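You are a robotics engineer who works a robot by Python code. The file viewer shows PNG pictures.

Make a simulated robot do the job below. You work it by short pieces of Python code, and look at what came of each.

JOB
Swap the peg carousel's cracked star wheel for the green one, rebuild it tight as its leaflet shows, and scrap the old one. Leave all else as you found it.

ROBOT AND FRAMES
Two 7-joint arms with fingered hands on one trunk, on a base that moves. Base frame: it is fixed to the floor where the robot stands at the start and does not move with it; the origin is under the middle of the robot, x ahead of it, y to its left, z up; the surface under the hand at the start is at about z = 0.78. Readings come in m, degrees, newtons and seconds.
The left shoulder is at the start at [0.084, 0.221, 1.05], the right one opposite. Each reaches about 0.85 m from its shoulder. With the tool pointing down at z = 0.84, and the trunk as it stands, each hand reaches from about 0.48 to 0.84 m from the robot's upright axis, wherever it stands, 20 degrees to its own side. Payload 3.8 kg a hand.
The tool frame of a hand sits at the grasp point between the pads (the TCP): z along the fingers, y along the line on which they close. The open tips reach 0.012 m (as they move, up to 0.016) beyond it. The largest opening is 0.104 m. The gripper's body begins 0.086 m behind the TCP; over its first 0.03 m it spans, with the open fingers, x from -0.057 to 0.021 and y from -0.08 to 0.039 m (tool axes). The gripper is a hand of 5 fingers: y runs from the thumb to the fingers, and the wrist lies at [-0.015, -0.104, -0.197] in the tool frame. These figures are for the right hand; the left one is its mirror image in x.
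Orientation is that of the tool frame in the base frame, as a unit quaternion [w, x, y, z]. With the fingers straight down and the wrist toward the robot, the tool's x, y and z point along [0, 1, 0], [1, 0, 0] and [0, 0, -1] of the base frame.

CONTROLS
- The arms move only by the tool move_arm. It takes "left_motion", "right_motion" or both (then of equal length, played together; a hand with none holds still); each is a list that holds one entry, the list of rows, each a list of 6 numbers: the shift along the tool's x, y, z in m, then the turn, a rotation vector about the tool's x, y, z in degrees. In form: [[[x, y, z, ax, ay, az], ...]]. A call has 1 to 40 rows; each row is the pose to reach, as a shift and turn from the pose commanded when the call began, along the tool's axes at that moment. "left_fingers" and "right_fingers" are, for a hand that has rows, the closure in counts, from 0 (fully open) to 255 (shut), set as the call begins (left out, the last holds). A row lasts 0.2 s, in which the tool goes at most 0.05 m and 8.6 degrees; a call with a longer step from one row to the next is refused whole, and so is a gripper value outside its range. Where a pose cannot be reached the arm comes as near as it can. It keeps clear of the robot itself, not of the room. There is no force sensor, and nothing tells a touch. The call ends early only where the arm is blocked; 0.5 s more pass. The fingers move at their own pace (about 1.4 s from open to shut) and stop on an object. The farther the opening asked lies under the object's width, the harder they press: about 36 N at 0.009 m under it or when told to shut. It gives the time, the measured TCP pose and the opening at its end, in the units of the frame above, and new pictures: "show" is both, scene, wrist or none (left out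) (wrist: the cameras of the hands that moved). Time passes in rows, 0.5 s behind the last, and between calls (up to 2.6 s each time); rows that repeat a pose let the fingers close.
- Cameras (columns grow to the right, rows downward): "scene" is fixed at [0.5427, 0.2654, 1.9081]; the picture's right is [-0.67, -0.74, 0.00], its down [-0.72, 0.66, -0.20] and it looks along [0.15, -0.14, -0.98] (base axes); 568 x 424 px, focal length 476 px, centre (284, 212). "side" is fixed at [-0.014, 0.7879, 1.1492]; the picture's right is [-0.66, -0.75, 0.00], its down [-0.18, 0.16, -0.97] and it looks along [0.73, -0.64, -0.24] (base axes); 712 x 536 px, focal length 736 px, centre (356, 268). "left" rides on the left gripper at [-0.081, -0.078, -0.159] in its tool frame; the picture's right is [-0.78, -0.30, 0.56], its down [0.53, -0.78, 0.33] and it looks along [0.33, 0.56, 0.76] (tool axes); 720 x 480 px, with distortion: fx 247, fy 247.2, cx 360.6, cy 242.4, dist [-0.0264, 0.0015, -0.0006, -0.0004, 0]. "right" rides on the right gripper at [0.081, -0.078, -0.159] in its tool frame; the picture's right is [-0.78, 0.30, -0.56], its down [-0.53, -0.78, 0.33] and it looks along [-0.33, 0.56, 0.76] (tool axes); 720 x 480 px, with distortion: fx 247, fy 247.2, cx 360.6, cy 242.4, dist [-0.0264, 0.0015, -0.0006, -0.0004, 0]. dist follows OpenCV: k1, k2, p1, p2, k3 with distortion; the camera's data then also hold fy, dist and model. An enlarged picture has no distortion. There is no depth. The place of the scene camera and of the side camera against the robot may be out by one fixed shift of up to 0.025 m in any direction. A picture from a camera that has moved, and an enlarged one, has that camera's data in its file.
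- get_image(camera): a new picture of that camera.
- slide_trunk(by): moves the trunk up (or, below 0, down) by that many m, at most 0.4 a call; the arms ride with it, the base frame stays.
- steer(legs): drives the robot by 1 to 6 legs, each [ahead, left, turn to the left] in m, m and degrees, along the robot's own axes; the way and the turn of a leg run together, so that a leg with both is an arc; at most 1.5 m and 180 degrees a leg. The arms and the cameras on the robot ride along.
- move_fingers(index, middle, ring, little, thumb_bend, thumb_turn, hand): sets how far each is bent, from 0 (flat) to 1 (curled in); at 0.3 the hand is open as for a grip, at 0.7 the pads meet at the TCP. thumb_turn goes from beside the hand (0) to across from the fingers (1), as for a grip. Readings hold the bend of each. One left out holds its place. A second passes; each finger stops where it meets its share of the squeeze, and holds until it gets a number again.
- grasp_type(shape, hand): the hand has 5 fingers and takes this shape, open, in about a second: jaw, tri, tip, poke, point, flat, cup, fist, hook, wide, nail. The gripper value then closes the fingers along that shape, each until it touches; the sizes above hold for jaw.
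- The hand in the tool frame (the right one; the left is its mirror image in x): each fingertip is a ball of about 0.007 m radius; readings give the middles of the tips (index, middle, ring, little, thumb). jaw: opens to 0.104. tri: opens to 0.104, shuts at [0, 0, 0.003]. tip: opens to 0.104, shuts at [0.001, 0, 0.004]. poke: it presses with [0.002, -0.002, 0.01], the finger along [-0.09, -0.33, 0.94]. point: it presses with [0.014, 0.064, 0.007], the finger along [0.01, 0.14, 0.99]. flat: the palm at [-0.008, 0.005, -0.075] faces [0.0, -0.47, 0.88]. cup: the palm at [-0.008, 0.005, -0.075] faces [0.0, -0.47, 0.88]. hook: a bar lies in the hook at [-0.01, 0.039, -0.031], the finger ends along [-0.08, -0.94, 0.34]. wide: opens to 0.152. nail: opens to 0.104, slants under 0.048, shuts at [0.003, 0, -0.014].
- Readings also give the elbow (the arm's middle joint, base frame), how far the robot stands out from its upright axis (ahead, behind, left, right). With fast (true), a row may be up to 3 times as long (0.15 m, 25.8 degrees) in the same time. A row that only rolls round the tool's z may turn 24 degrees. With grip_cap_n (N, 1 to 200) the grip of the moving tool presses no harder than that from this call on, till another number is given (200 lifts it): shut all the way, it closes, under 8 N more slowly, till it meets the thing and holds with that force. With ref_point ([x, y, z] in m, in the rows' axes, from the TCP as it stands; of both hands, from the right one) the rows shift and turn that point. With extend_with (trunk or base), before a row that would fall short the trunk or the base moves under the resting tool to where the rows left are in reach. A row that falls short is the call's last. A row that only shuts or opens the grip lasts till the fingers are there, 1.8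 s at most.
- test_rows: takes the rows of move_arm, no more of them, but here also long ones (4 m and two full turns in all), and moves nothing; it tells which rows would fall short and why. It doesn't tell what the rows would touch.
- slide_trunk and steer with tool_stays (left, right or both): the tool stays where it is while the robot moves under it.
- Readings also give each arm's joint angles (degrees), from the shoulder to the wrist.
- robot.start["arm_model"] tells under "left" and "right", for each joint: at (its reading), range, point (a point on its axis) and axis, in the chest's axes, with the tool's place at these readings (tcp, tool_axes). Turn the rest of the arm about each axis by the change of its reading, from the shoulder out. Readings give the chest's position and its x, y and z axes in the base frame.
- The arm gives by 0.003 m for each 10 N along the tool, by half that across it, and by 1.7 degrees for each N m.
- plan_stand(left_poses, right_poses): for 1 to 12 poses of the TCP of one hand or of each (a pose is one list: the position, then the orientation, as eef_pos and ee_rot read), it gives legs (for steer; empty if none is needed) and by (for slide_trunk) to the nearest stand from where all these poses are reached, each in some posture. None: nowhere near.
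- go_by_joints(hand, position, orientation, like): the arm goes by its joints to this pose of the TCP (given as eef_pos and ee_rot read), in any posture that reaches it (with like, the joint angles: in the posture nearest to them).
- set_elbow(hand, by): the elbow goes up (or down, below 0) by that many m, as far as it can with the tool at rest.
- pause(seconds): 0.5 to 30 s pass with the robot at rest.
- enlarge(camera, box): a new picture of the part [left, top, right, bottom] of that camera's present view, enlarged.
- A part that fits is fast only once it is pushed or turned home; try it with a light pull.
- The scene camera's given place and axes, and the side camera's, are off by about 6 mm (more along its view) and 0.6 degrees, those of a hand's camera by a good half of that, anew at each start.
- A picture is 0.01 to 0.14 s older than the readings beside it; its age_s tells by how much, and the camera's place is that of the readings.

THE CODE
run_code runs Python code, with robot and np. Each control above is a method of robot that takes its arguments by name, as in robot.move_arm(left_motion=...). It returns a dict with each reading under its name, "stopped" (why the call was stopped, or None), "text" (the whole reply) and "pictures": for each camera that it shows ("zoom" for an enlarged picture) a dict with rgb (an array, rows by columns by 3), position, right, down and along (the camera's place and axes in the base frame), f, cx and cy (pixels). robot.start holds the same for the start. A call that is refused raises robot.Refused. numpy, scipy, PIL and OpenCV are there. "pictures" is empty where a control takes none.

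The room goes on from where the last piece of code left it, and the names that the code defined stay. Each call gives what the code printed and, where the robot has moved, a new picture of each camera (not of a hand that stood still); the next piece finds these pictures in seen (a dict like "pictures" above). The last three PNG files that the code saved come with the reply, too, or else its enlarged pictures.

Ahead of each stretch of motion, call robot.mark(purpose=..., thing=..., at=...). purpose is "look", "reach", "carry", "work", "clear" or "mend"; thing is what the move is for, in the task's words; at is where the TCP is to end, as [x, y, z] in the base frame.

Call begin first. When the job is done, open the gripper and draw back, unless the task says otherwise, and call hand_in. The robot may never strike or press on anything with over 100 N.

Request:
begin()

```text
The code runs in /workdir/runs/start0.
time_s: 0.0
left_eef_pos: [0.384, 0.3757, 1.0682]
left_ee_rot: [0.0, 0.707, 0.707, 0.0]
left_finger_gap: 0.1035
left_shape: jaw
left_bend: [0.3, 0.3, 0.3, 0.3, 0.3, 0.97]
left_fingertips: [[-0.0052, 0.0584, 0.0035], [0.011, 0.0592, 0.004], [0.0288, 0.0593, 0.0006], [0.0427, 0.0568, -0.0187], [-0.0002, -0.0581, 0.0022]]
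left_joint angles: [39.3, 71.8, 31.5, 125.5, 85.2, -114.7, 27.5]
left_elbow: [0.1406, 0.5042, 0.9888]
right_eef_pos: [0.5942, -0.0644, 1.0123]
right_ee_rot: [0.0, 0.707, 0.707, 0.001]
right_finger_gap: 0.1039
right_shape: jaw
right_bend: [0.3, 0.3, 0.3, 0.3, 0.3, 0.97]
right_fingertips: [[0.0061, 0.0578, 0.0029], [-0.0108, 0.0591, 0.0042], [-0.0274, 0.0589, 0.0005], [-0.0427, 0.0568, -0.019], [0.0004, -0.0585, 0.0022]]
right_joint angles: [84.2, 12.1, -35.0, 96.4, 29.9, -115.1, 39.9]
right_elbow: [0.3612, -0.2661, 0.9708]
trunk travel left (down, up): [-0.139, 0.317]
robot x, y, heading: [0.0036, -0.0002, 0.1]
stands out: [0.67, 0.32, 0.576, 0.336]
chest position: [0.046, 0.0002, 1.0599]
chest axes: [[0.9658, 0.0, -0.2594], [0.0, 1.0, -0.0001], [0.2594, 0.0001, 0.9658]]
at 0 s; pictures: scene, right, left, side
```

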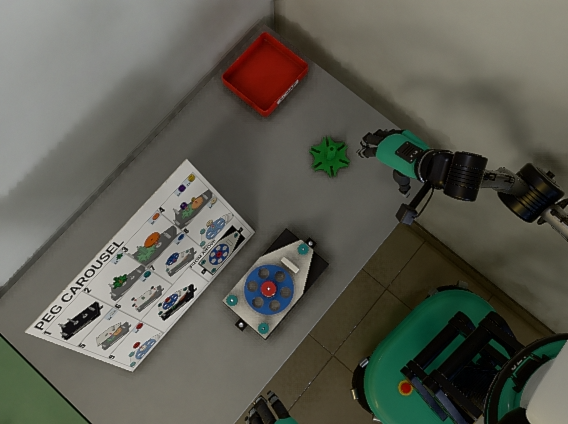

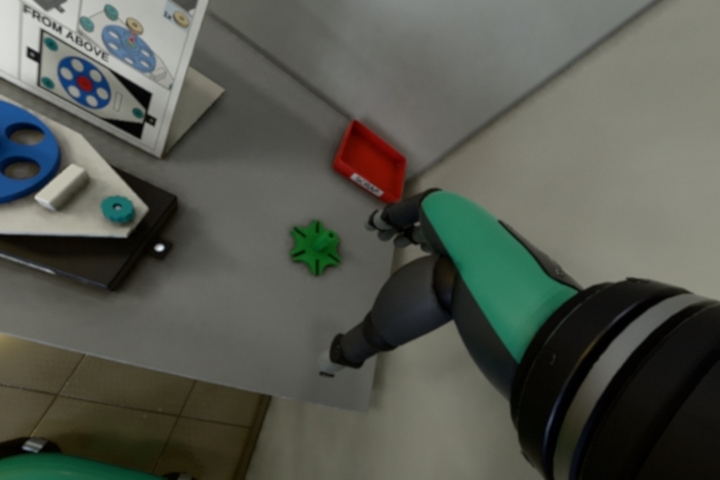

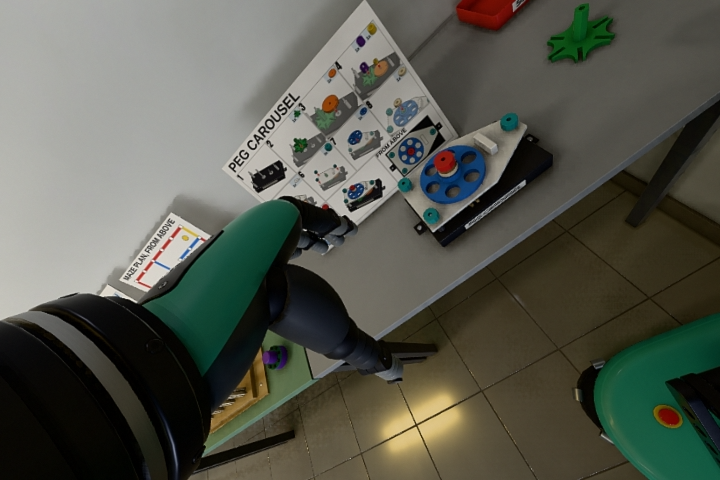

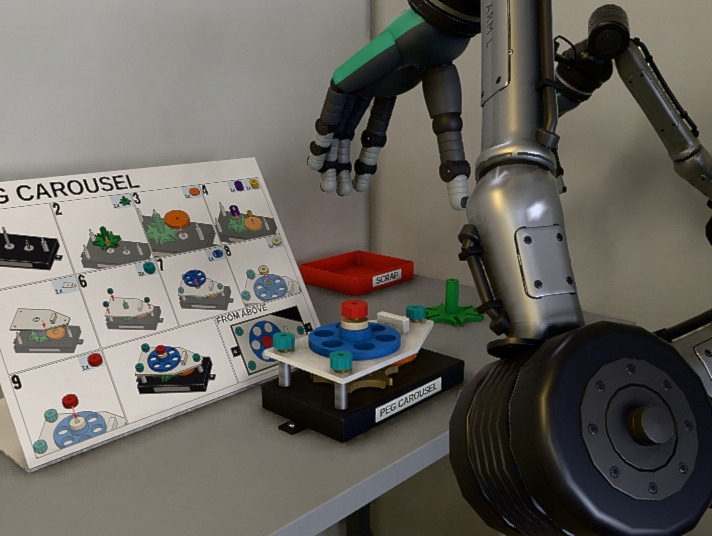

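```python
from PIL import Image
import json
def sv(r,name):
    p=r['pictures'] if 'pictures' in r else r
    for k,v in p.items():
        Image.fromarray(v['rgb']).save(name+'.png')
        return v
z1=sv(robot.enlarge(camera='side',box=[0,150,170,320]),'a')
z2=sv(robot.enlarge(camera='side',box=[130,150,320,320]),'b')
z3=sv(robot.enlarge(camera='side',box=[0,290,200,470]),'c')
print({k:v for k,v in z1.items() if k!='rgb'}, z1['rgb'].shape)
print(robot.start.keys())
print(robot.start['arm_model'])
```

```text
{'position': array([-0.014 ,  0.7879,  1.1492]), 'right': array([-0.6563, -0.7545,  0.    ]), 'down': array([-0.1842,  0.1602, -0.9698]), 'along': array([ 0.7317, -0.6364, -0.2441]), 'f': 2321.6, 'cx': 1122.4, 'cy': 372.0, 'age_s': 0.088} (536, 712, 3)
dict_keys(['stopped', 'text', 'time_s', 'left_eef_pos', 'left_ee_rot', 'left_finger_gap', 'left_shape', 'left_bend', 'left_fingertips', 'left_joint angles', 'left_elbow', 'right_eef_pos', 'right_ee_rot', 'right_finger_gap', 'right_shape', 'right_bend', 'right_fingertips', 'right_joint angles', 'right_elbow', 'trunk travel left (down, up)', 'robot x, y, heading', 'stands out', 'chest position', 'chest axes', 'pictures', 'arm_model'])
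{'left': {'at': [39.3, 71.79, 31.48, 125.55, 85.23, -114.73, 27.52], 'range': [[-66.0, 170.0], [-23.0, 147.0], [-147.0, 147.0], [2.0, 144.0], [-164.0, 164.0], [-115.0, 115.0], [-172.0, 172.0]], 'point': [[0.0396, 0.152, 0.0002], [0.0396, 0.221, 0.0002], [0.057, 0.3042, -0.021], [0.1077, 0.5032, -0.043], [0.1358, 0.4849, 0.0607], [0.1728, 0.3913, 0.2598], [0.2161, 0.3913, 0.2259]], 'axis': [[0.0, -1.0, -0.0001], [0.7736, 0.0, 0.6336], [-0.198, -0.9499, 0.2417], [0.9173, -0.2665, -0.2958], [-0.1659, 0.4196, -0.8924], [-0.2844, -0.8869, -0.3641], [-0.7882, 0.0001, 0.6154]], 'slides': [False, False, False, False, False, False, False], 'tcp': [0.3248, 0.3763, 0.0963], 'tool_axes': [[0.0, 1.0, -0.0001], [0.9659, 0.0, 0.2591], [0.2591, -0.0001, -0.9659]]}, 'right': {'at': [84.2, 12.13, -35.02, 96.4, 29.89, -115.12, 39.92], 'range': [[-66.0, 170.0], [-23.0, 147.0], [-147.0, 147.0], [2.0, 144.0], [-164.0, 164.0], [-115.0, 115.0], [-172.0, 172.0]], 'point': [[0.0396, -0.1522, 0.0002], [0.0396, -0.2212, 0.0002], [0.1249, -0.2396, -0.0085], [0.3297, -0.266, -0.0049], [0.3687, -0.2093, 0.0797], [0.3894, -0.0798, 0.2601], [0.4327, -0.0798, 0.2263]], 'axis': [[0.0, -1.0, -0.0001], [-0.1008, 0.0001, -0.9949], [0.9727, -0.2101, -0.0986], [-0.1133, -0.8007, 0.5882], [0.0928, 0.5809, 0.8087], [0.3947, -0.7671, 0.5058], [0.7883, 0.0, -0.6153]], 'slides': [False, False, False, False, False, False, False], 'tcp': [0.5414, -0.0648, 0.0967], 'tool_axes': [[0.0002, 1.0, 0.0001], [0.9658, -0.0002, 0.2593], [0.2593, 0.0001, -0.9658]]}}
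at 0 s; pictures: a.png, b.png, c.png
```

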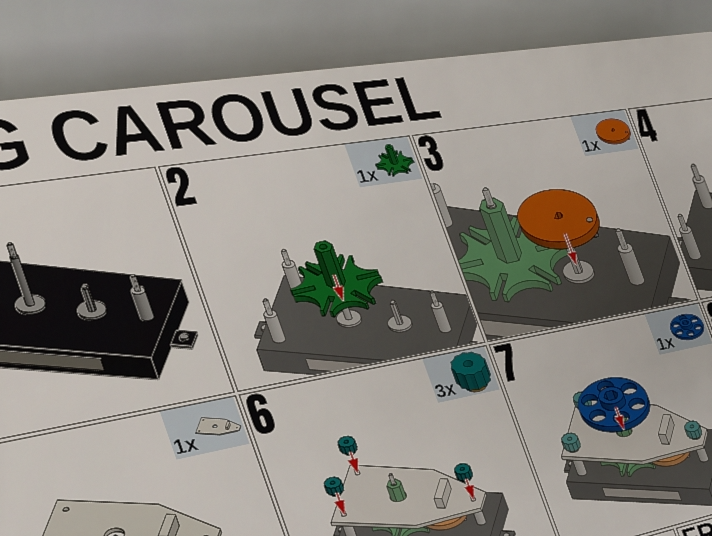

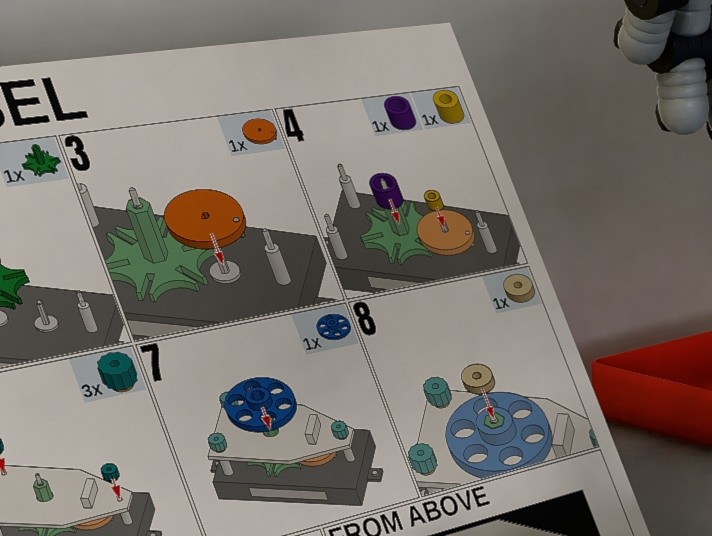

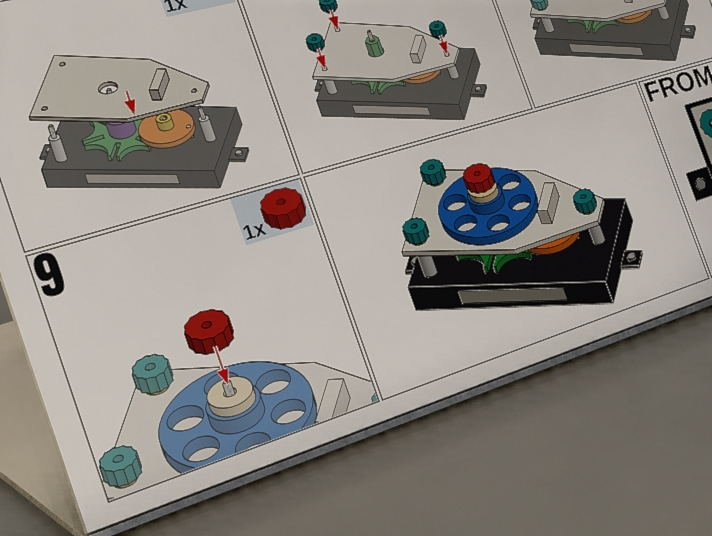

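```python
z1=sv(robot.enlarge(camera='side',box=[70,195,190,285]),'a')
z2=sv(robot.enlarge(camera='side',box=[165,170,285,260]),'b')
z3=sv(robot.enlarge(camera='side',box=[0,270,120,360]),'c')
```

```text
at 0 s; pictures: a.png, b.png, c.png
```

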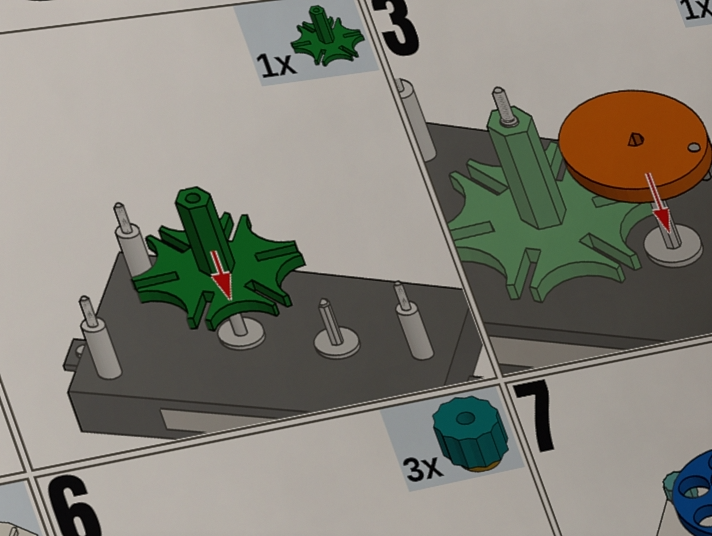

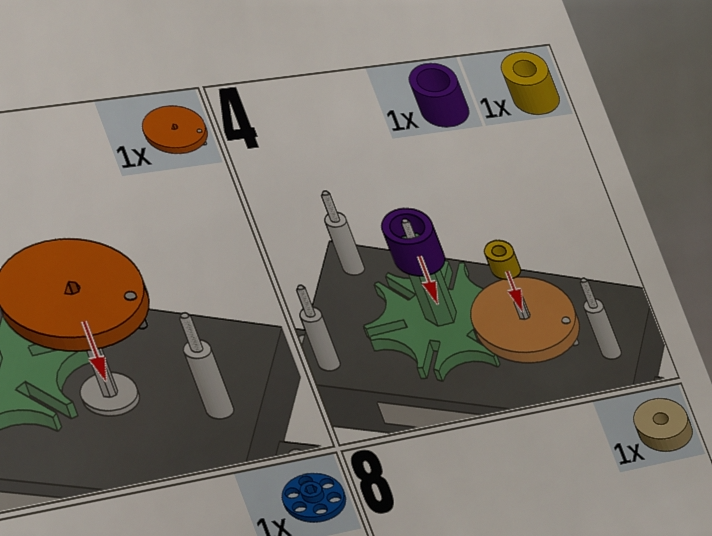

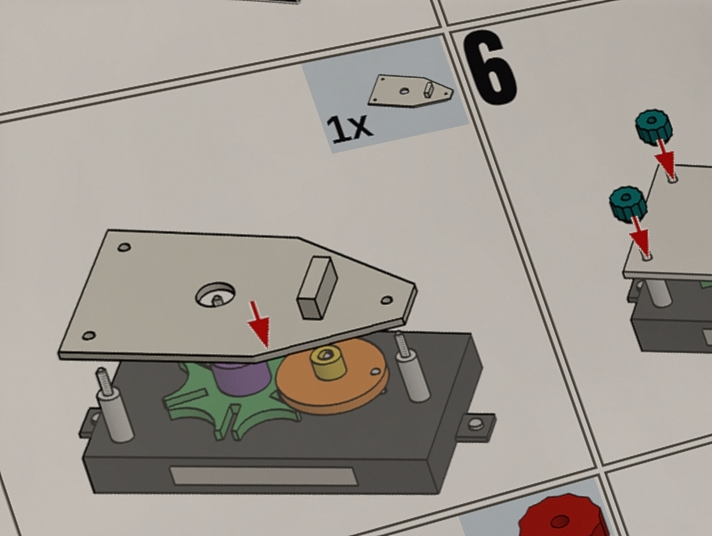

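```python
S1=sv(robot.enlarge(camera='side',box=[255,280,475,445]),'a')
T1=sv(robot.enlarge(camera='scene',box=[205,220,365,340]),'b')
T2=sv(robot.enlarge(camera='scene',box=[280,120,376,192]),'c')
```

```text
at 0 s; pictures: a.png, b.png, c.png
```

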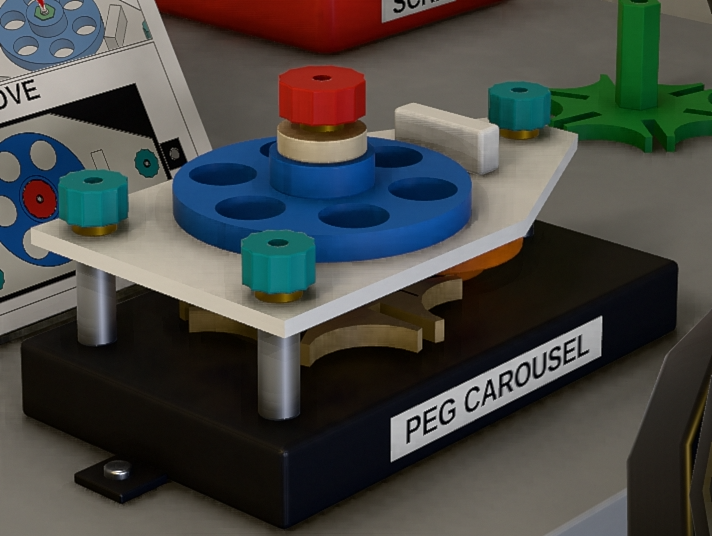

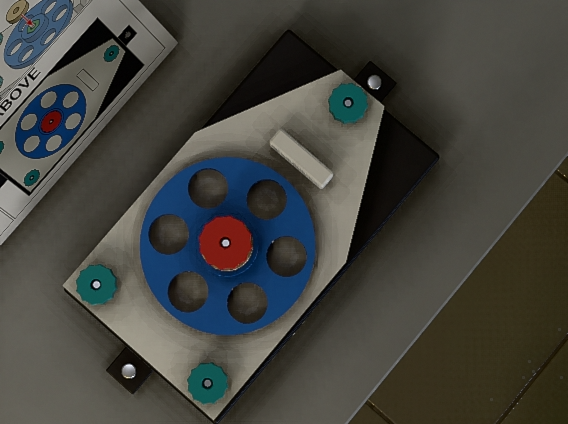

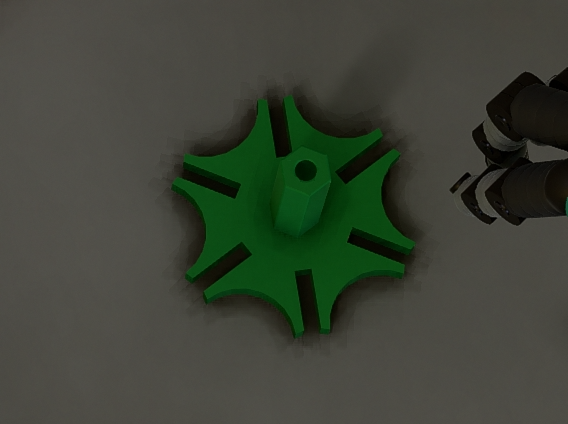

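```python
z=sv(robot.enlarge(camera='scene',box=[10,150,270,385]),'a')
z=sv(robot.enlarge(camera='left',box=[210,0,480,230]),'b')
z=sv(robot.enlarge(camera='side',box=[205,295,325,385]),'c')
```

```text
at 0 s; pictures: a.png, b.png, c.png
```

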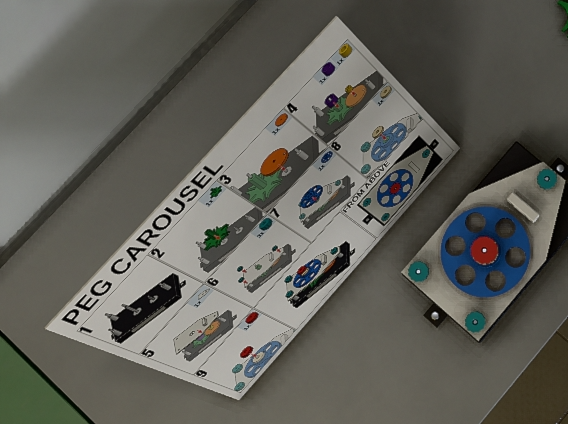

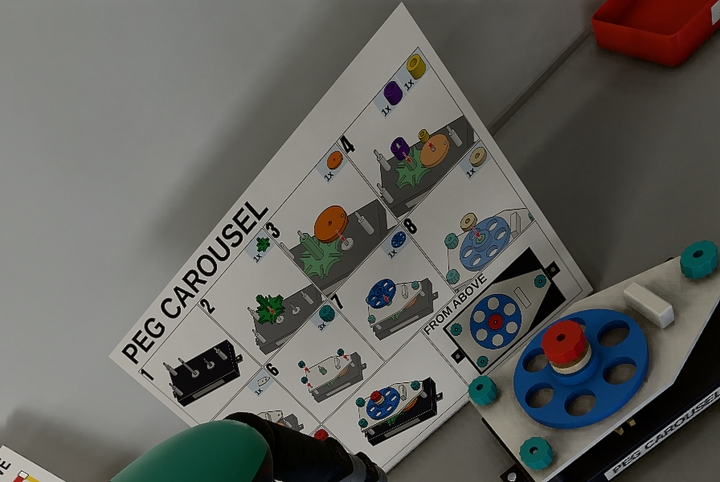

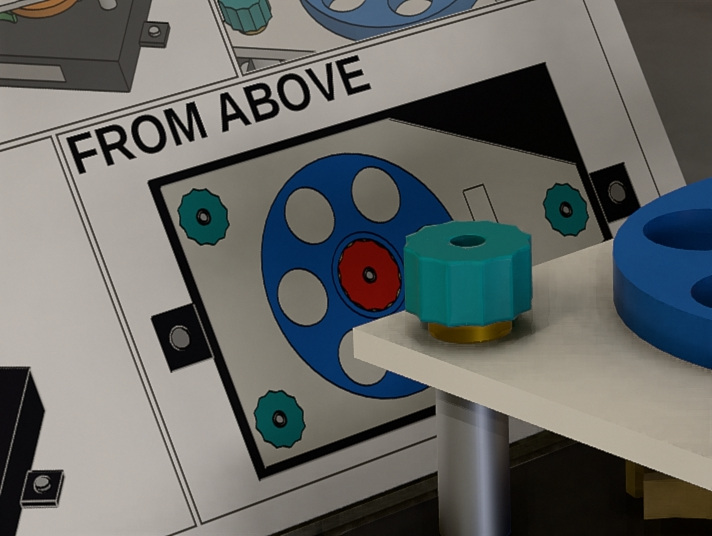

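```python
L1=sv(robot.enlarge(camera='left',box=[380,100,590,250]),'a')
R1=sv(robot.enlarge(camera='right',box=[0,90,270,300]),'b')
z=sv(robot.enlarge(camera='side',box=[300,335,420,425]),'c')
for v in (L1,R1): print({k:x for k,x in v.items() if k!='rgb'})
```

```text
{'position': array([0.306 , 0.2966, 1.226 ]), 'right': array([-0.296 , -0.7768, -0.5558]), 'down': array([-0.7762,  0.5348, -0.334 ]), 'along': array([ 0.5567,  0.3326, -0.7612]), 'f': 770.5, 'cx': -39.9, 'cy': 457.3, 'age_s': 0.038}
{'position': array([0.5155, 0.0168, 1.1713]), 'right': array([ 0.2969, -0.7769,  0.5552]), 'down': array([-0.7775, -0.5342, -0.3319]), 'along': array([ 0.5545, -0.3331, -0.7626]), 'f': 534.2, 'cx': 852.7, 'cy': 349.5, 'age_s': 0.042}
at 0 s; pictures: a.png, b.png, c.png
```

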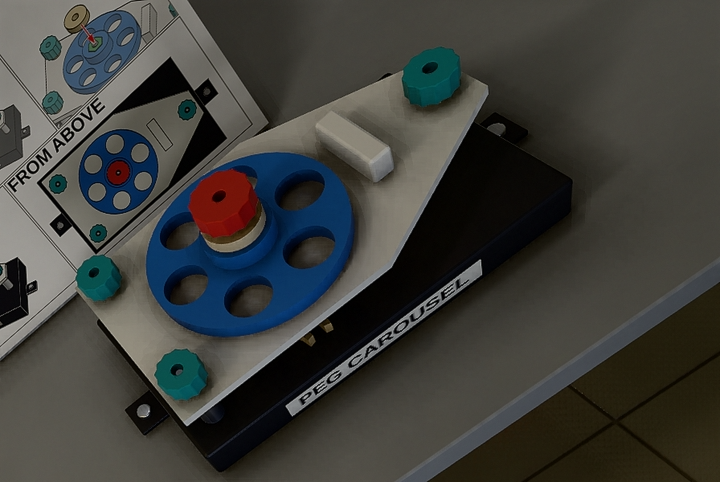

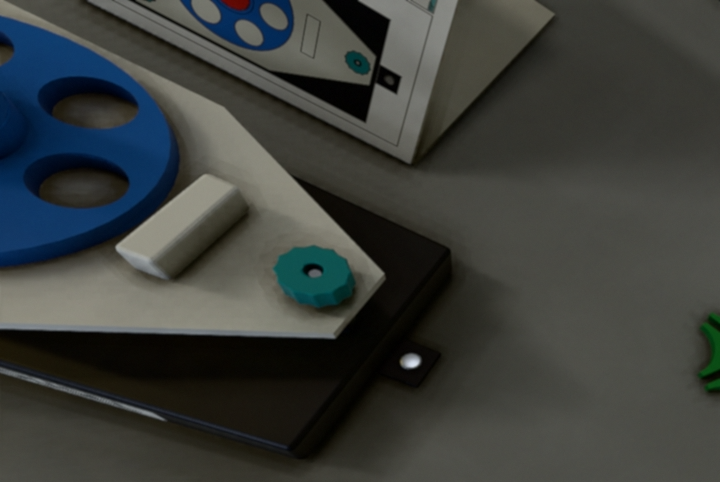

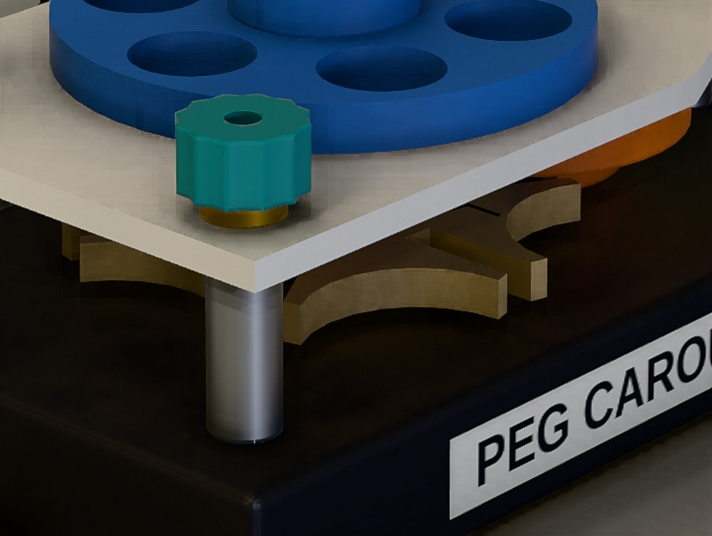

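```python
import cv2
from scipy.spatial.transform import Rotation as Rot
from scipy.optimize import least_squares
np.set_printoptions(precision=4,suppress=True,linewidth=160)
def ray(p,u,v):
    d=p['along']+p['right']*(u-p['cx'])/p['f']+p['down']*(v-p['cy'])/p['f']
    return np.array(p['position']),d/np.linalg.norm(d)
def proj(p,X):
    d=np.asarray(X)-p['position']
    z=d@p['along']
    return np.stack([p['cx']+p['f']*(d@p['right'])/z,p['cy']+p['f']*(d@p['down'])/z],-1)
def atz(p,u,v,z):
    o,d=ray(p,u,v); return o+d*(z-o[2])/d[2]
def tri(obs):
    A=np.zeros((3,3));b=np.zeros(3);R=[]
    for p,u,v in obs:
        o,d=ray(p,u,v);M=np.eye(3)-np.outer(d,d);A+=M;b+=M@o;R.append((o,M))
    X=np.linalg.solve(A,b)
    return X,[round(float(np.linalg.norm(M@(X-o)))*1000,1) for o,M in R]
F={
'A':[(S1,93,180),(T1,96,285),(L1,94,272)],
'B':[(S1,277,242),(T1,207,383),(L1,177,370)],
'C':[(S1,520,89),(T1,348,103),(L1,430,68),(R1,314,271)],
'red':[(S1,321,77),(T1,226,243),(L1,219,197)],
'tabL':[(S1,117,468),(T1,129,371),(L1,144,411)],
'tabR':[(T1,374,82),(L1,496,128),(R1,411,361)],
'plNL':[(S1,285,321),(T1,213,420),(L1,187,420)],
'plFL':[(S1,31,229),(T1,63,287)],
'plRn':[(S1,577,133),(T1,383,105),(L1,488,85),(R1,335,333)],
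'plRf':[(T1,342,69),(R1,384,273)],
'plMn':[(S1,527,222),(T1,346,263),(L1,391,267)],
'plMf':[(T1,195,132),(R1,225,106)],
'bNR':[(S1,678,262),(T1,439,156),(L1,573,179),(R1,291,450)],
'bFR':[(T1,289,30),(R1,451,249)],
}
for k,o in F.items():
    print(k,*tri(o))
```

```text
A [0.6299 0.3327 0.87  ] [4.2, 3.5, 6.7]
B [0.5408 0.3224 0.8698] [4.9, 3.2, 7.5]
C [0.6058 0.1435 0.8703] [5.3, 5.5, 7.1, 3.2]
red [0.5935 0.2581 0.9009] [4.6, 3.3, 7.2]
tabL [0.5809 0.3591 0.7872] [4.9, 3.3, 7.6]
tabR [0.6095 0.1101 0.7828] [6.5, 6.4, 1.8]
plNL [0.5222 0.3343 0.8517] [5.0, 4.0, 8.3]
plFL [0.6451 0.3521 0.8561] [0.5, 0.5]
plRn [0.5905 0.1262 0.8524] [5.5, 5.9, 7.6, 3.3]
plRf [0.6286 0.133  0.8406] [1.7, 1.7]
plMn [0.5354 0.2116 0.8514] [5.1, 4.2, 8.7]
plMf [0.6618 0.2293 0.8444] [1.5, 1.5]
bNR [0.5435 0.1169 0.8104] [5.9, 5.9, 7.5, 3.8]
bFR [0.6768 0.135  0.7947] [0.5, 0.5]
at 0 s; pictures: none, as the robot has not moved
```

```python
S2=sv(robot.enlarge(camera='side',box=[290,225,490,375]),'a')
T3=sv(robot.enlarge(camera='scene',box=[200,15,440,200]),'b')
R2=sv(robot.enlarge(camera='right',box=[220,110,460,290]),'c')
```

```text
at 0 s; pictures: a.png, b.png, c.png
```

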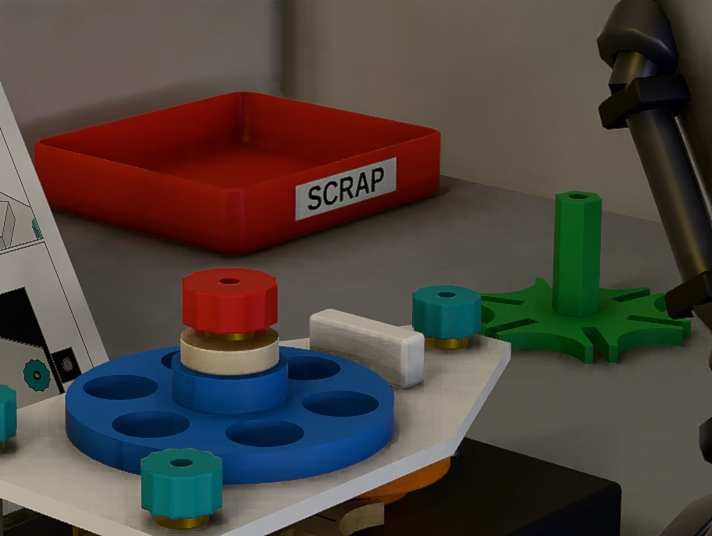

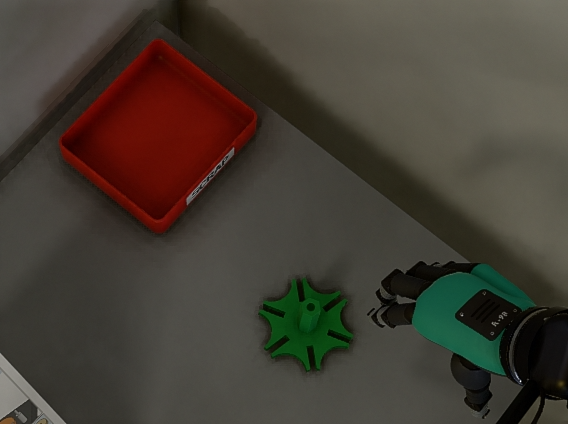

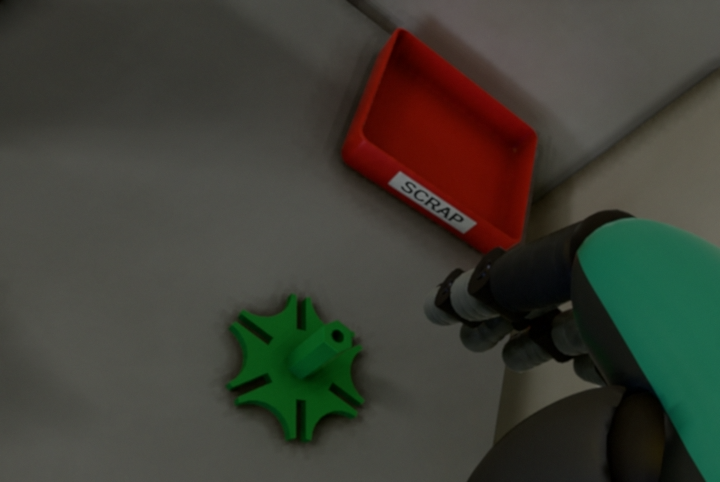

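```python
L2=sv(robot.enlarge(camera='left',box=[440,0,640,133]),'a')
S3=sv(robot.enlarge(camera='side',box=[295,90,495,240]),'b')
T4=sv(robot.enlarge(camera='scene',box=[345,115,445,215]),'c')
```

```text
at 0 s; pictures: a.png, b.png, c.png
```

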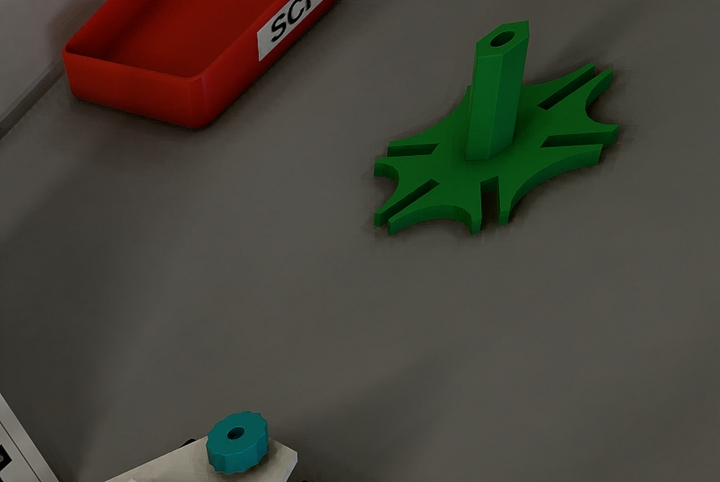

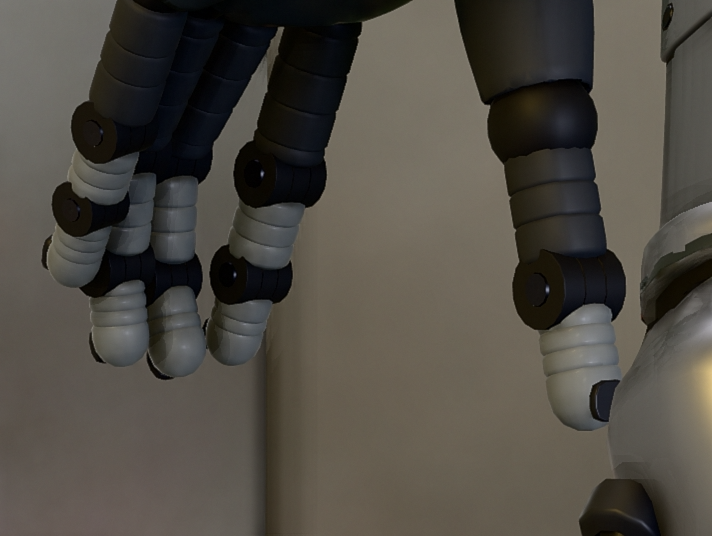

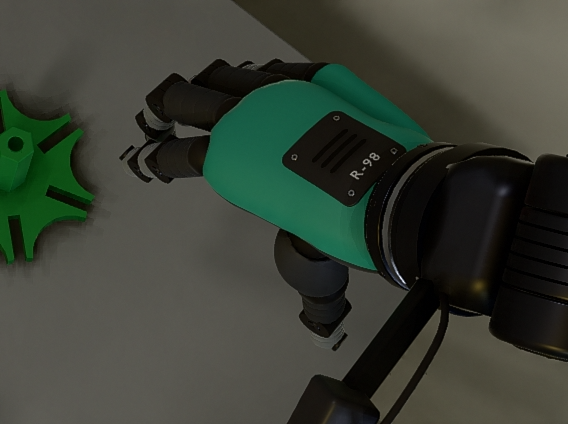

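```python
def q2R(q): return Rot.from_quat([q[1],q[2],q[3],q[0]]).as_matrix()
def R2q(R):
    q=Rot.from_matrix(R).as_quat(); return [q[3],q[0],q[1],q[2]]
st=robot.start
for p in (S1,S2,S3): p['cam']='side'
for p in (T1,T2,T3,T4): p['cam']='scene'
for p in (L1,L2): p['cam']='left'
for p in (R1,R2): p['cam']='right'
CAMS=['scene','side','left','right']
CAL={c:np.zeros(6) for c in CAMS}
def corr(p,cal=None):
    c=(cal or CAL)[p['cam']]
    M=np.stack([p['right'],p['down'],p['along']],1)
    U,_,Vt=np.linalg.svd(M);M=U@Vt
    M2=M@Rot.from_rotvec(c[3:]).as_matrix()
    return dict(position=p['position']+M@c[:3],right=M2[:,0],down=M2[:,1],along=M2[:,2],f=p['f'],cx=p['cx'],cy=p['cy'],rgb=p['rgb'],cam=p['cam'])
F['green']=[(S2,579,196),(T2,305,170),(L2,502,39),(R2,337,336)]
F['C']+=[(S2,447,294),(L2,236,433)]
F['lab1']=[(S2,295,185),(T3,187,198),(L2,258,33),(R2,400,171)]
F['lab2']=[(S2,396,158),(T3,234,149),(R2,476,223)]
F['lab3']=[(S2,296,220),(L2,259,60),(R2,388,185)]
F['cl1']=[(S1,391,418),(L1,286,405)]
F['cl2']=[(S1,602,317),(L1,481,260)]
F['cl3']=[(S1,391,461),(L1,292,416)]
F['cl4']=[(S1,602,357),(L1,482,274)]
F['leafBR']=[(T1,177,42),(R1,413,163),(L1,269,124)]
KN=[]
Rl=q2R(st['left_ee_rot']);pl=np.array(st['left_eef_pos'])
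for i,(u,v) in enumerate([(237,339),(177,348),(119,339),(74,262),(582,397)]):
    X=pl+Rl@np.array(st['left_fingertips'][i]); KN.append((S3,u,v,X,5.0))
    print(proj(S3,X),u,v)
def BA(F,KN,extra=None,verbose=True):
    names=list(F); X0=np.array([tri([(corr(p),u,v) for p,u,v in F[k]])[0] for k in names])
    Ms={c:np.stack([p['right'],p['down'],p['along']],1) for c,p in (('scene',T1),('side',S1))}
    def un(x):
        return {c:x[6*i:6*i+6] for i,c in enumerate(CAMS)},x[24:27],x[27:].reshape(-1,3)
    def res(x):
        cal,sh,X=un(x);r=[];cache={}
        def cp(p):
            if id(p) not in cache: cache[id(p)]=corr(p,cal)
            return cache[id(p)]
        for k,Xk in zip(names,X):
            for p,u,v in F[k]: r+=list((proj(cp(p),Xk)-[u,v])/1.2)
        for p,u,v,Xk,s in KN: r+=list((proj(cp(p),Xk)-[u,v])/s)
        for c in ('scene','side'):
            r+=list((cal[c][:3]-Ms[c].T@sh)/np.array([.004,.004,.007]))+list(cal[c][3:]/np.radians(.45))
        for c in ('left','right'):
            r+=list(cal[c][:3]/.0025)+list(cal[c][3:]/np.radians(.3))
        r+=list(sh/.012)
        if extra: r+=list(extra(dict(zip(names,X))))
        return np.array(r)
    x0=np.concatenate([CAL[c] for c in CAMS]+[np.zeros(3),X0.ravel()])
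    s=least_squares(res,x0,loss='soft_l1',f_scale=2,x_scale=0.001)
    cal,sh,X=un(s.x)
    for c in CAMS: CAL[c]=cal[c].copy()
    P=dict(zip(names,X))
    if verbose:
        for c in CAMS: print(c,CAL[c][:3]*1000,np.degrees(CAL[c][3:]))
        print('shift',sh,'cost',s.cost)
        for k in names: print(k,P[k],[round(float(np.linalg.norm(proj(corr(p),P[k])-[u,v])),1) for p,u,v in F[k]])
        print([np.round(proj(corr(p),Xk)-[u,v],1) for p,u,v,Xk,s_ in KN])
    return P
def level(P):
    r=[]
    for grp in (['A','B','C'],['tabL','tabR'],['plNL','plFL','plRn','plRf','plMn','plMf'],['bNR','bFR'],['cl1','cl2'],['cl3','cl4'],['lab1','lab2']):
        z=np.array([P[k][2] for k in grp]); r+=list((z-z.mean())/0.0002)
    return r
P=BA(F,KN,level)
```

```text
[282.2582 343.122 ] 237 339
[228.555 351.127] 177 348
[169.678  343.3684] 119 339
[128.656  263.6242] 74 262
[651.6265 398.0095] 582 397
scene [12.849   5.4875 -3.3507] [ 0.17   -0.0084  0.2933]
side [14.9434 -0.3453 -7.7959] [-0.1795 -0.2712 -0.0566]
left [ 0.1046 -1.2829 -1.276 ] [-0.1391 -0.1798  0.0351]
right [-0.744   1.5037 -0.2391] [-0.2542 -0.0145 -0.1488]
shift [-0.0133 -0.0059  0.0019] cost 19.011881145441556
A [0.6219 0.3287 0.8716] [0.4, 0.4, 0.8]
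B [0.5332 0.3184 0.8716] [0.3, 0.4, 0.5]
C [0.5993 0.1401 0.8716] [0.6, 0.7, 0.7, 1.0, 0.1, 0.6]
red [0.5855 0.2546 0.9028] [0.3, 0.9, 0.3]
tabL [0.5736 0.3553 0.7885] [0.5, 0.5, 0.1]
tabR [0.6032 0.1079 0.7885] [0.7, 1.3, 0.5]
plNL [0.5148 0.3303 0.8533] [0.4, 1.6, 2.1]
plFL [0.6363 0.3457 0.8534] [0.3, 0.4]
plRn [0.5841 0.1229 0.8534] [0.6, 0.6, 0.3, 0.3]
plRf [0.619  0.1272 0.8534] [1.5, 1.0]
plMn [0.5274 0.2083 0.8533] [0.1, 2.3, 2.1]
plMf [0.6525 0.2216 0.8534] [0.5, 0.4]
bNR [0.5373 0.1137 0.8109] [0.7, 0.3, 0.2, 1.0]
bFR [0.6654 0.1286 0.8109] [0.7, 0.5]
green [ 0.7284 -0.0742  0.8431] [0.4, 0.4, 0.1, 0.9]
lab1 [ 0.9141 -0.0711  0.8108] [0.8, 0.8, 1.4, 0.7]
lab2 [ 0.9221 -0.1491  0.8108] [0.5, 0.6, 1.1]
lab3 [ 0.9137 -0.0713  0.7931] [0.2, 1.2, 1.3]
cl1 [0.5162 0.2832 0.8048] [0.2, 0.1]
cl2 [0.5294 0.1652 0.8048] [0.4, 0.4]
cl3 [0.516  0.2833 0.789 ] [0.6, 0.6]
cl4 [0.5296 0.1647 0.7889] [1.0, 0.9]
leafBR [0.7141 0.1871 0.7848] [0.6, 1.0, 0.5]
[array([-5.2,  0.9]), array([ 0.8, -0.1]), array([-0.6,  1.3]), array([ 2.4, -0.3]), array([ 3.8, -2. ])]
at 0 s; pictures: none, as the robot has not moved
```

```python
def pic(cam,box=None):
    r=robot.enlarge(camera=cam,box=[int(round(b)) for b in box]) if box is not None else robot.get_image(camera=cam)
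    p=list(r['pictures'].values())[0]; p['cam']=cam; return p
def topview(p,z,xr,yr,s,grid=0.05,gain=1.5):
    pc=corr(p)
    xs=np.arange(xr[1],xr[0],-s); ys=np.arange(yr[1],yr[0],-s)
    Y,X=np.meshgrid(ys,xs)
    uv=proj(pc,np.stack([X,Y,np.full_like(X,z)],-1)).astype(np.float32)
    im=cv2.remap(p['rgb'],uv[...,0]-0.5,uv[...,1]-0.5,cv2.INTER_CUBIC)
    im=np.clip(im.astype(float)*gain,0,255).astype(np.uint8)
    if grid:
        for x in np.arange(np.ceil(xr[0]/grid)*grid,xr[1],grid):
            r=int(round((xr[1]-x)/s)); cv2.line(im,(0,r),(im.shape[1],r),(255,255,0),1); cv2.putText(im,'%.3g'%x,(2,r-2),0,0.4,(255,255,255),1)
        for y in np.arange(np.ceil(yr[0]/grid)*grid,yr[1],grid):
            c=int(round((yr[1]-y)/s)); cv2.line(im,(c,0),(c,im.shape[0]),(255,255,0),1); cv2.putText(im,'%.3g'%round(y,4),(c+2,12),0,0.4,(255,255,255),1)
    return im
T0=pic('scene')
Image.fromarray(topview(T0,0.783,(0.35,1.15),(-0.35,0.8),0.001,0.1)).save('a.png')
def zat(p,u,v,xy):
    o,d=ray(corr(p),u,v); t=((np.array(xy[:2])-o[:2])@d[:2])/(d[:2]@d[:2]); X=o+t*d
    n=np.array([d[1],-d[0]]);n/=np.linalg.norm(n)
    return round(X[2],4),round((X[:2]-np.array(xy[:2]))@n,4)
print('red',[zat(S1,u,v,P['red']) for u,v in [(279,78),(366,78),(279,111),(277,131),(366,131),(277,150),(270,150),(375,150),(271,181),(173,186),(472,186),(174,214)]])
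print('B',[zat(S1,u,v,P['B']) for u,v in [(241,242),(315,242),(241,280),(254,294),(303,294),(259,412),(300,412)]])
print('green',[zat(S2,u,v,P['green']) for u,v in [(555,196),(602,196),(554,310)]])
print('handle',[tri([(corr(p),u,v) for p,u,v in o]) for o in ([(S1,395,107),(T1,269,143),(L1,315,123)],[(S1,498,126),(T1,333,174),(L1,392,151),(R1,163,270)],[(S1,480,130),(T1,323,187),(L1,372,161),(R1,116,247)],[(S1,412,103),(T1,280,129),(L1,331,111),(R1,238,185)])])
print('tray',[atz(corr(T3),u,v,0.816) for u,v in [(158,38),(258,116),(160,226),(59,143)]])
Sf=pic('side'); 
print('leaf top',tri([(corr(Sf),256,156),(corr(T0),187,158)]), 'leaf BL',tri([(corr(Sf),29,472),(corr(T0),133,372)]))
```

```text
red [(np.float64(0.9026), np.float64(-0.015)), (np.float64(0.9025), np.float64(0.0159)), (np.float64(0.8903), np.float64(-0.0151)), (np.float64(0.8828), np.float64(-0.0158)), (np.float64(0.8828), np.float64(0.016)), (np.float64(0.8756), np.float64(-0.0159)), (np.float64(0.8757), np.float64(-0.0184)), (np.float64(0.8757), np.float64(0.0192)), (np.float64(0.864), np.float64(-0.0181)), (np.float64(0.8632), np.float64(-0.0532)), (np.float64(0.8631), np.float64(0.054)), (np.float64(0.8526), np.float64(-0.053))]
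B [(np.float64(0.8719), np.float64(-0.0117)), (np.float64(0.8717), np.float64(0.0124)), (np.float64(0.8587), np.float64(-0.0118)), (np.float64(0.8537), np.float64(-0.0076)), (np.float64(0.8536), np.float64(0.0084)), (np.float64(0.8119), np.float64(-0.0063)), (np.float64(0.8117), np.float64(0.0073))]
green [(np.float64(0.8428), np.float64(-0.0105)), (np.float64(0.8436), np.float64(0.0104)), (np.float64(0.7893), np.float64(-0.0093))]
handle [(array([0.614, 0.193, 0.872]), [0.2, 0.4, 0.4]), (array([0.5737, 0.1761, 0.8687]), [2.0, 1.0, 1.0, 2.2]), (array([0.5724, 0.1873, 0.8717]), [0.6, 0.7, 0.2, 0.3]), (array([0.6161, 0.1826, 0.8707]), [0.4, 0.3, 0.6, 0.7])]
tray [array([ 1.0749, -0.1758,  0.816 ]), array([ 0.9306, -0.1925,  0.816 ]), array([ 0.9084, -0.0274,  0.816 ]), array([ 1.0543, -0.0115,  0.816 ])]
leaf top (array([0.8626, 0.2026, 1.0472]), [1.3, 1.3]) leaf BL (array([0.662 , 0.6031, 0.7849]), [0.2, 0.2])
at 0 s; pictures: a.png
```

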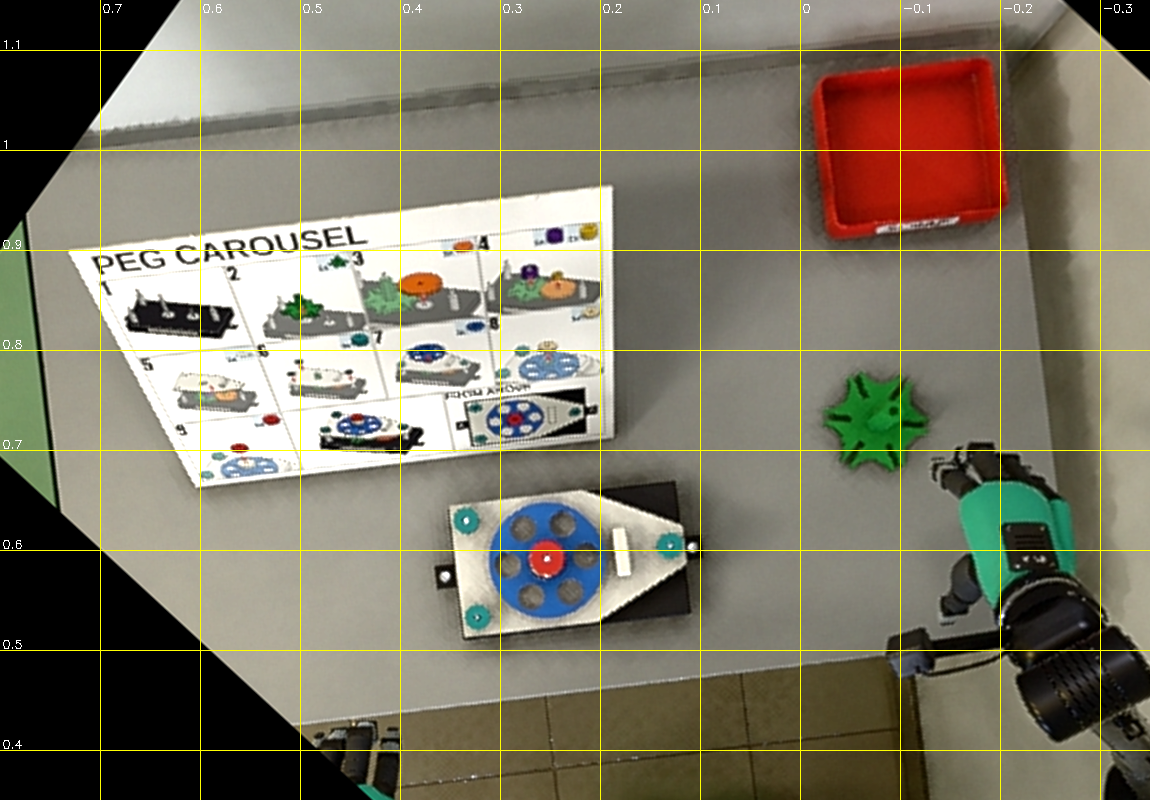

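```python
AM=st['arm_model']
CH=dict(p=np.array(st['chest position']),R=np.array(st['chest axes']).T)
def fk(h,q,ch=None,full=False):
    ch=ch or CH; m=AM[h]; R=np.eye(3);t=np.zeros(3);pts=[];axs=[]
    for i in range(7):
        a=np.array(m['axis'][i]);a=a/np.linalg.norm(a);p=np.array(m['point'][i])
        pts.append(ch['p']+ch['R']@(R@p+t));axs.append(ch['R']@R@a)
        Ri=Rot.from_rotvec(a*np.radians(q[i]-m['at'][i])).as_matrix()
        t=R@(p-Ri@p)+t;R=R@Ri
    pos=ch['p']+ch['R']@(R@np.array(m['tcp'])+t);Ro=ch['R']@R@np.array(m['tool_axes']).T
    return (pos,Ro,np.array(pts),np.array(axs)) if full else (pos,Ro)
R0=np.array([[0,1,0],[1,0,0],[0,0,-1.]]).T
def Rz(d): return Rot.from_euler('z',d,degrees=True).as_matrix()
def Rd(yaw): return Rz(yaw)@R0
def ik(h,pos,R,q0,ch=None,it=60,mg=2):
    rg=np.array(AM[h]['range']);lo=rg[:,0]+mg;hi=rg[:,1]-mg;q=np.clip(np.array(q0,float),lo,hi)
    for k in range(it):
        p,Ro,pts,axs=fk(h,q,ch,True)
        e=np.concatenate([pos-p,0.2*Rot.from_matrix(R@Ro.T).as_rotvec()])
        if np.linalg.norm(e)<2e-4: break
        J=np.vstack([np.cross(axs,p-pts).T,0.2*axs.T]);w=np.ones(7)
        for _ in range(3):
            Jw=J*w;dq=np.degrees(Jw.T@np.linalg.solve(Jw@Jw.T+1e-4*np.eye(6),e))
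            bad=((q<=lo+1e-6)&(dq<0))|((q>=hi-1e-6)&(dq>0))
            if not bad.any(): break
            w[bad]=0
        dq*=min(1,15/max(1e-9,abs(dq).max()));q=np.clip(q+dq,lo,hi)
    return q,np.linalg.norm(e)
print(fk('left',st['left_joint angles']),fk('right',st['right_joint angles']))
def yawrange(h,pos,y0,ch=None):
    q,e=ik(h,np.array(pos),Rd(y0),AM[h]['at'],ch,200);out=[]
    if e>1e-3: return None
    for s in (-1,1):
        qq=q.copy();y=y0
        while abs(y-y0)<270:
            q2,e=ik(h,np.array(pos),Rd(y+5*s),qq,ch)
            if e>1e-3:break
            qq=q2;y+=5*s
        out.append((y,np.round(qq).tolist()))
    return out
for h,y0 in (('left',-20),('right',45)):
    for k,z in (('red',.9),('A',.868),('B',.868),('C',.868)):
        print(h,k,yawrange(h,[*P[k][:2],z],y0))
```

```text
(array([0.3849, 0.3768, 1.0688]), array([[-0.0007,  1.0001,  0.0005],
       [ 1.    ,  0.0007, -0.0006],
       [-0.0006,  0.0005, -1.0001]])) (array([ 0.5939, -0.0643,  1.013 ]), array([[-0.0007,  1.    ,  0.0001],
       [ 1.    ,  0.0007,  0.0005],
       [ 0.0005,  0.0001, -1.    ]]))
left red [(-155, [125.0, 18.0, -145.0, 37.0, 160.0, -113.0, -148.0]), (150, [130.0, 14.0, -141.0, 50.0, 131.0, -113.0, 168.0])]
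left A [(-110, [101.0, 28.0, -58.0, 20.0, 94.0, -113.0, -112.0]), (145, [118.0, 12.0, -143.0, 28.0, 122.0, -113.0, 148.0])]
left B [(-190, [127.0, 36.0, -128.0, 66.0, 124.0, -113.0, -169.0]), (145, [137.0, 31.0, -142.0, 76.0, 121.0, -105.0, 170.0])]
left C [(-155, [114.0, 6.0, -124.0, 25.0, 148.0, -113.0, -136.0]), (140, [122.0, -4.0, -142.0, 37.0, 135.0, -113.0, 164.0])]
right red [(20, [108.0, -21.0, -84.0, 48.0, 60.0, -71.0, 52.0]), (75, [110.0, -21.0, -90.0, 30.0, 110.0, -60.0, -27.0])]
right A None
right B None
right C [(-40, [101.0, -21.0, -79.0, 45.0, 42.0, -104.0, 99.0]), (105, [94.0, -16.0, -41.0, 28.0, 73.0, -89.0, -68.0])]
at 0 s; pictures: none, as the robot has not moved
```

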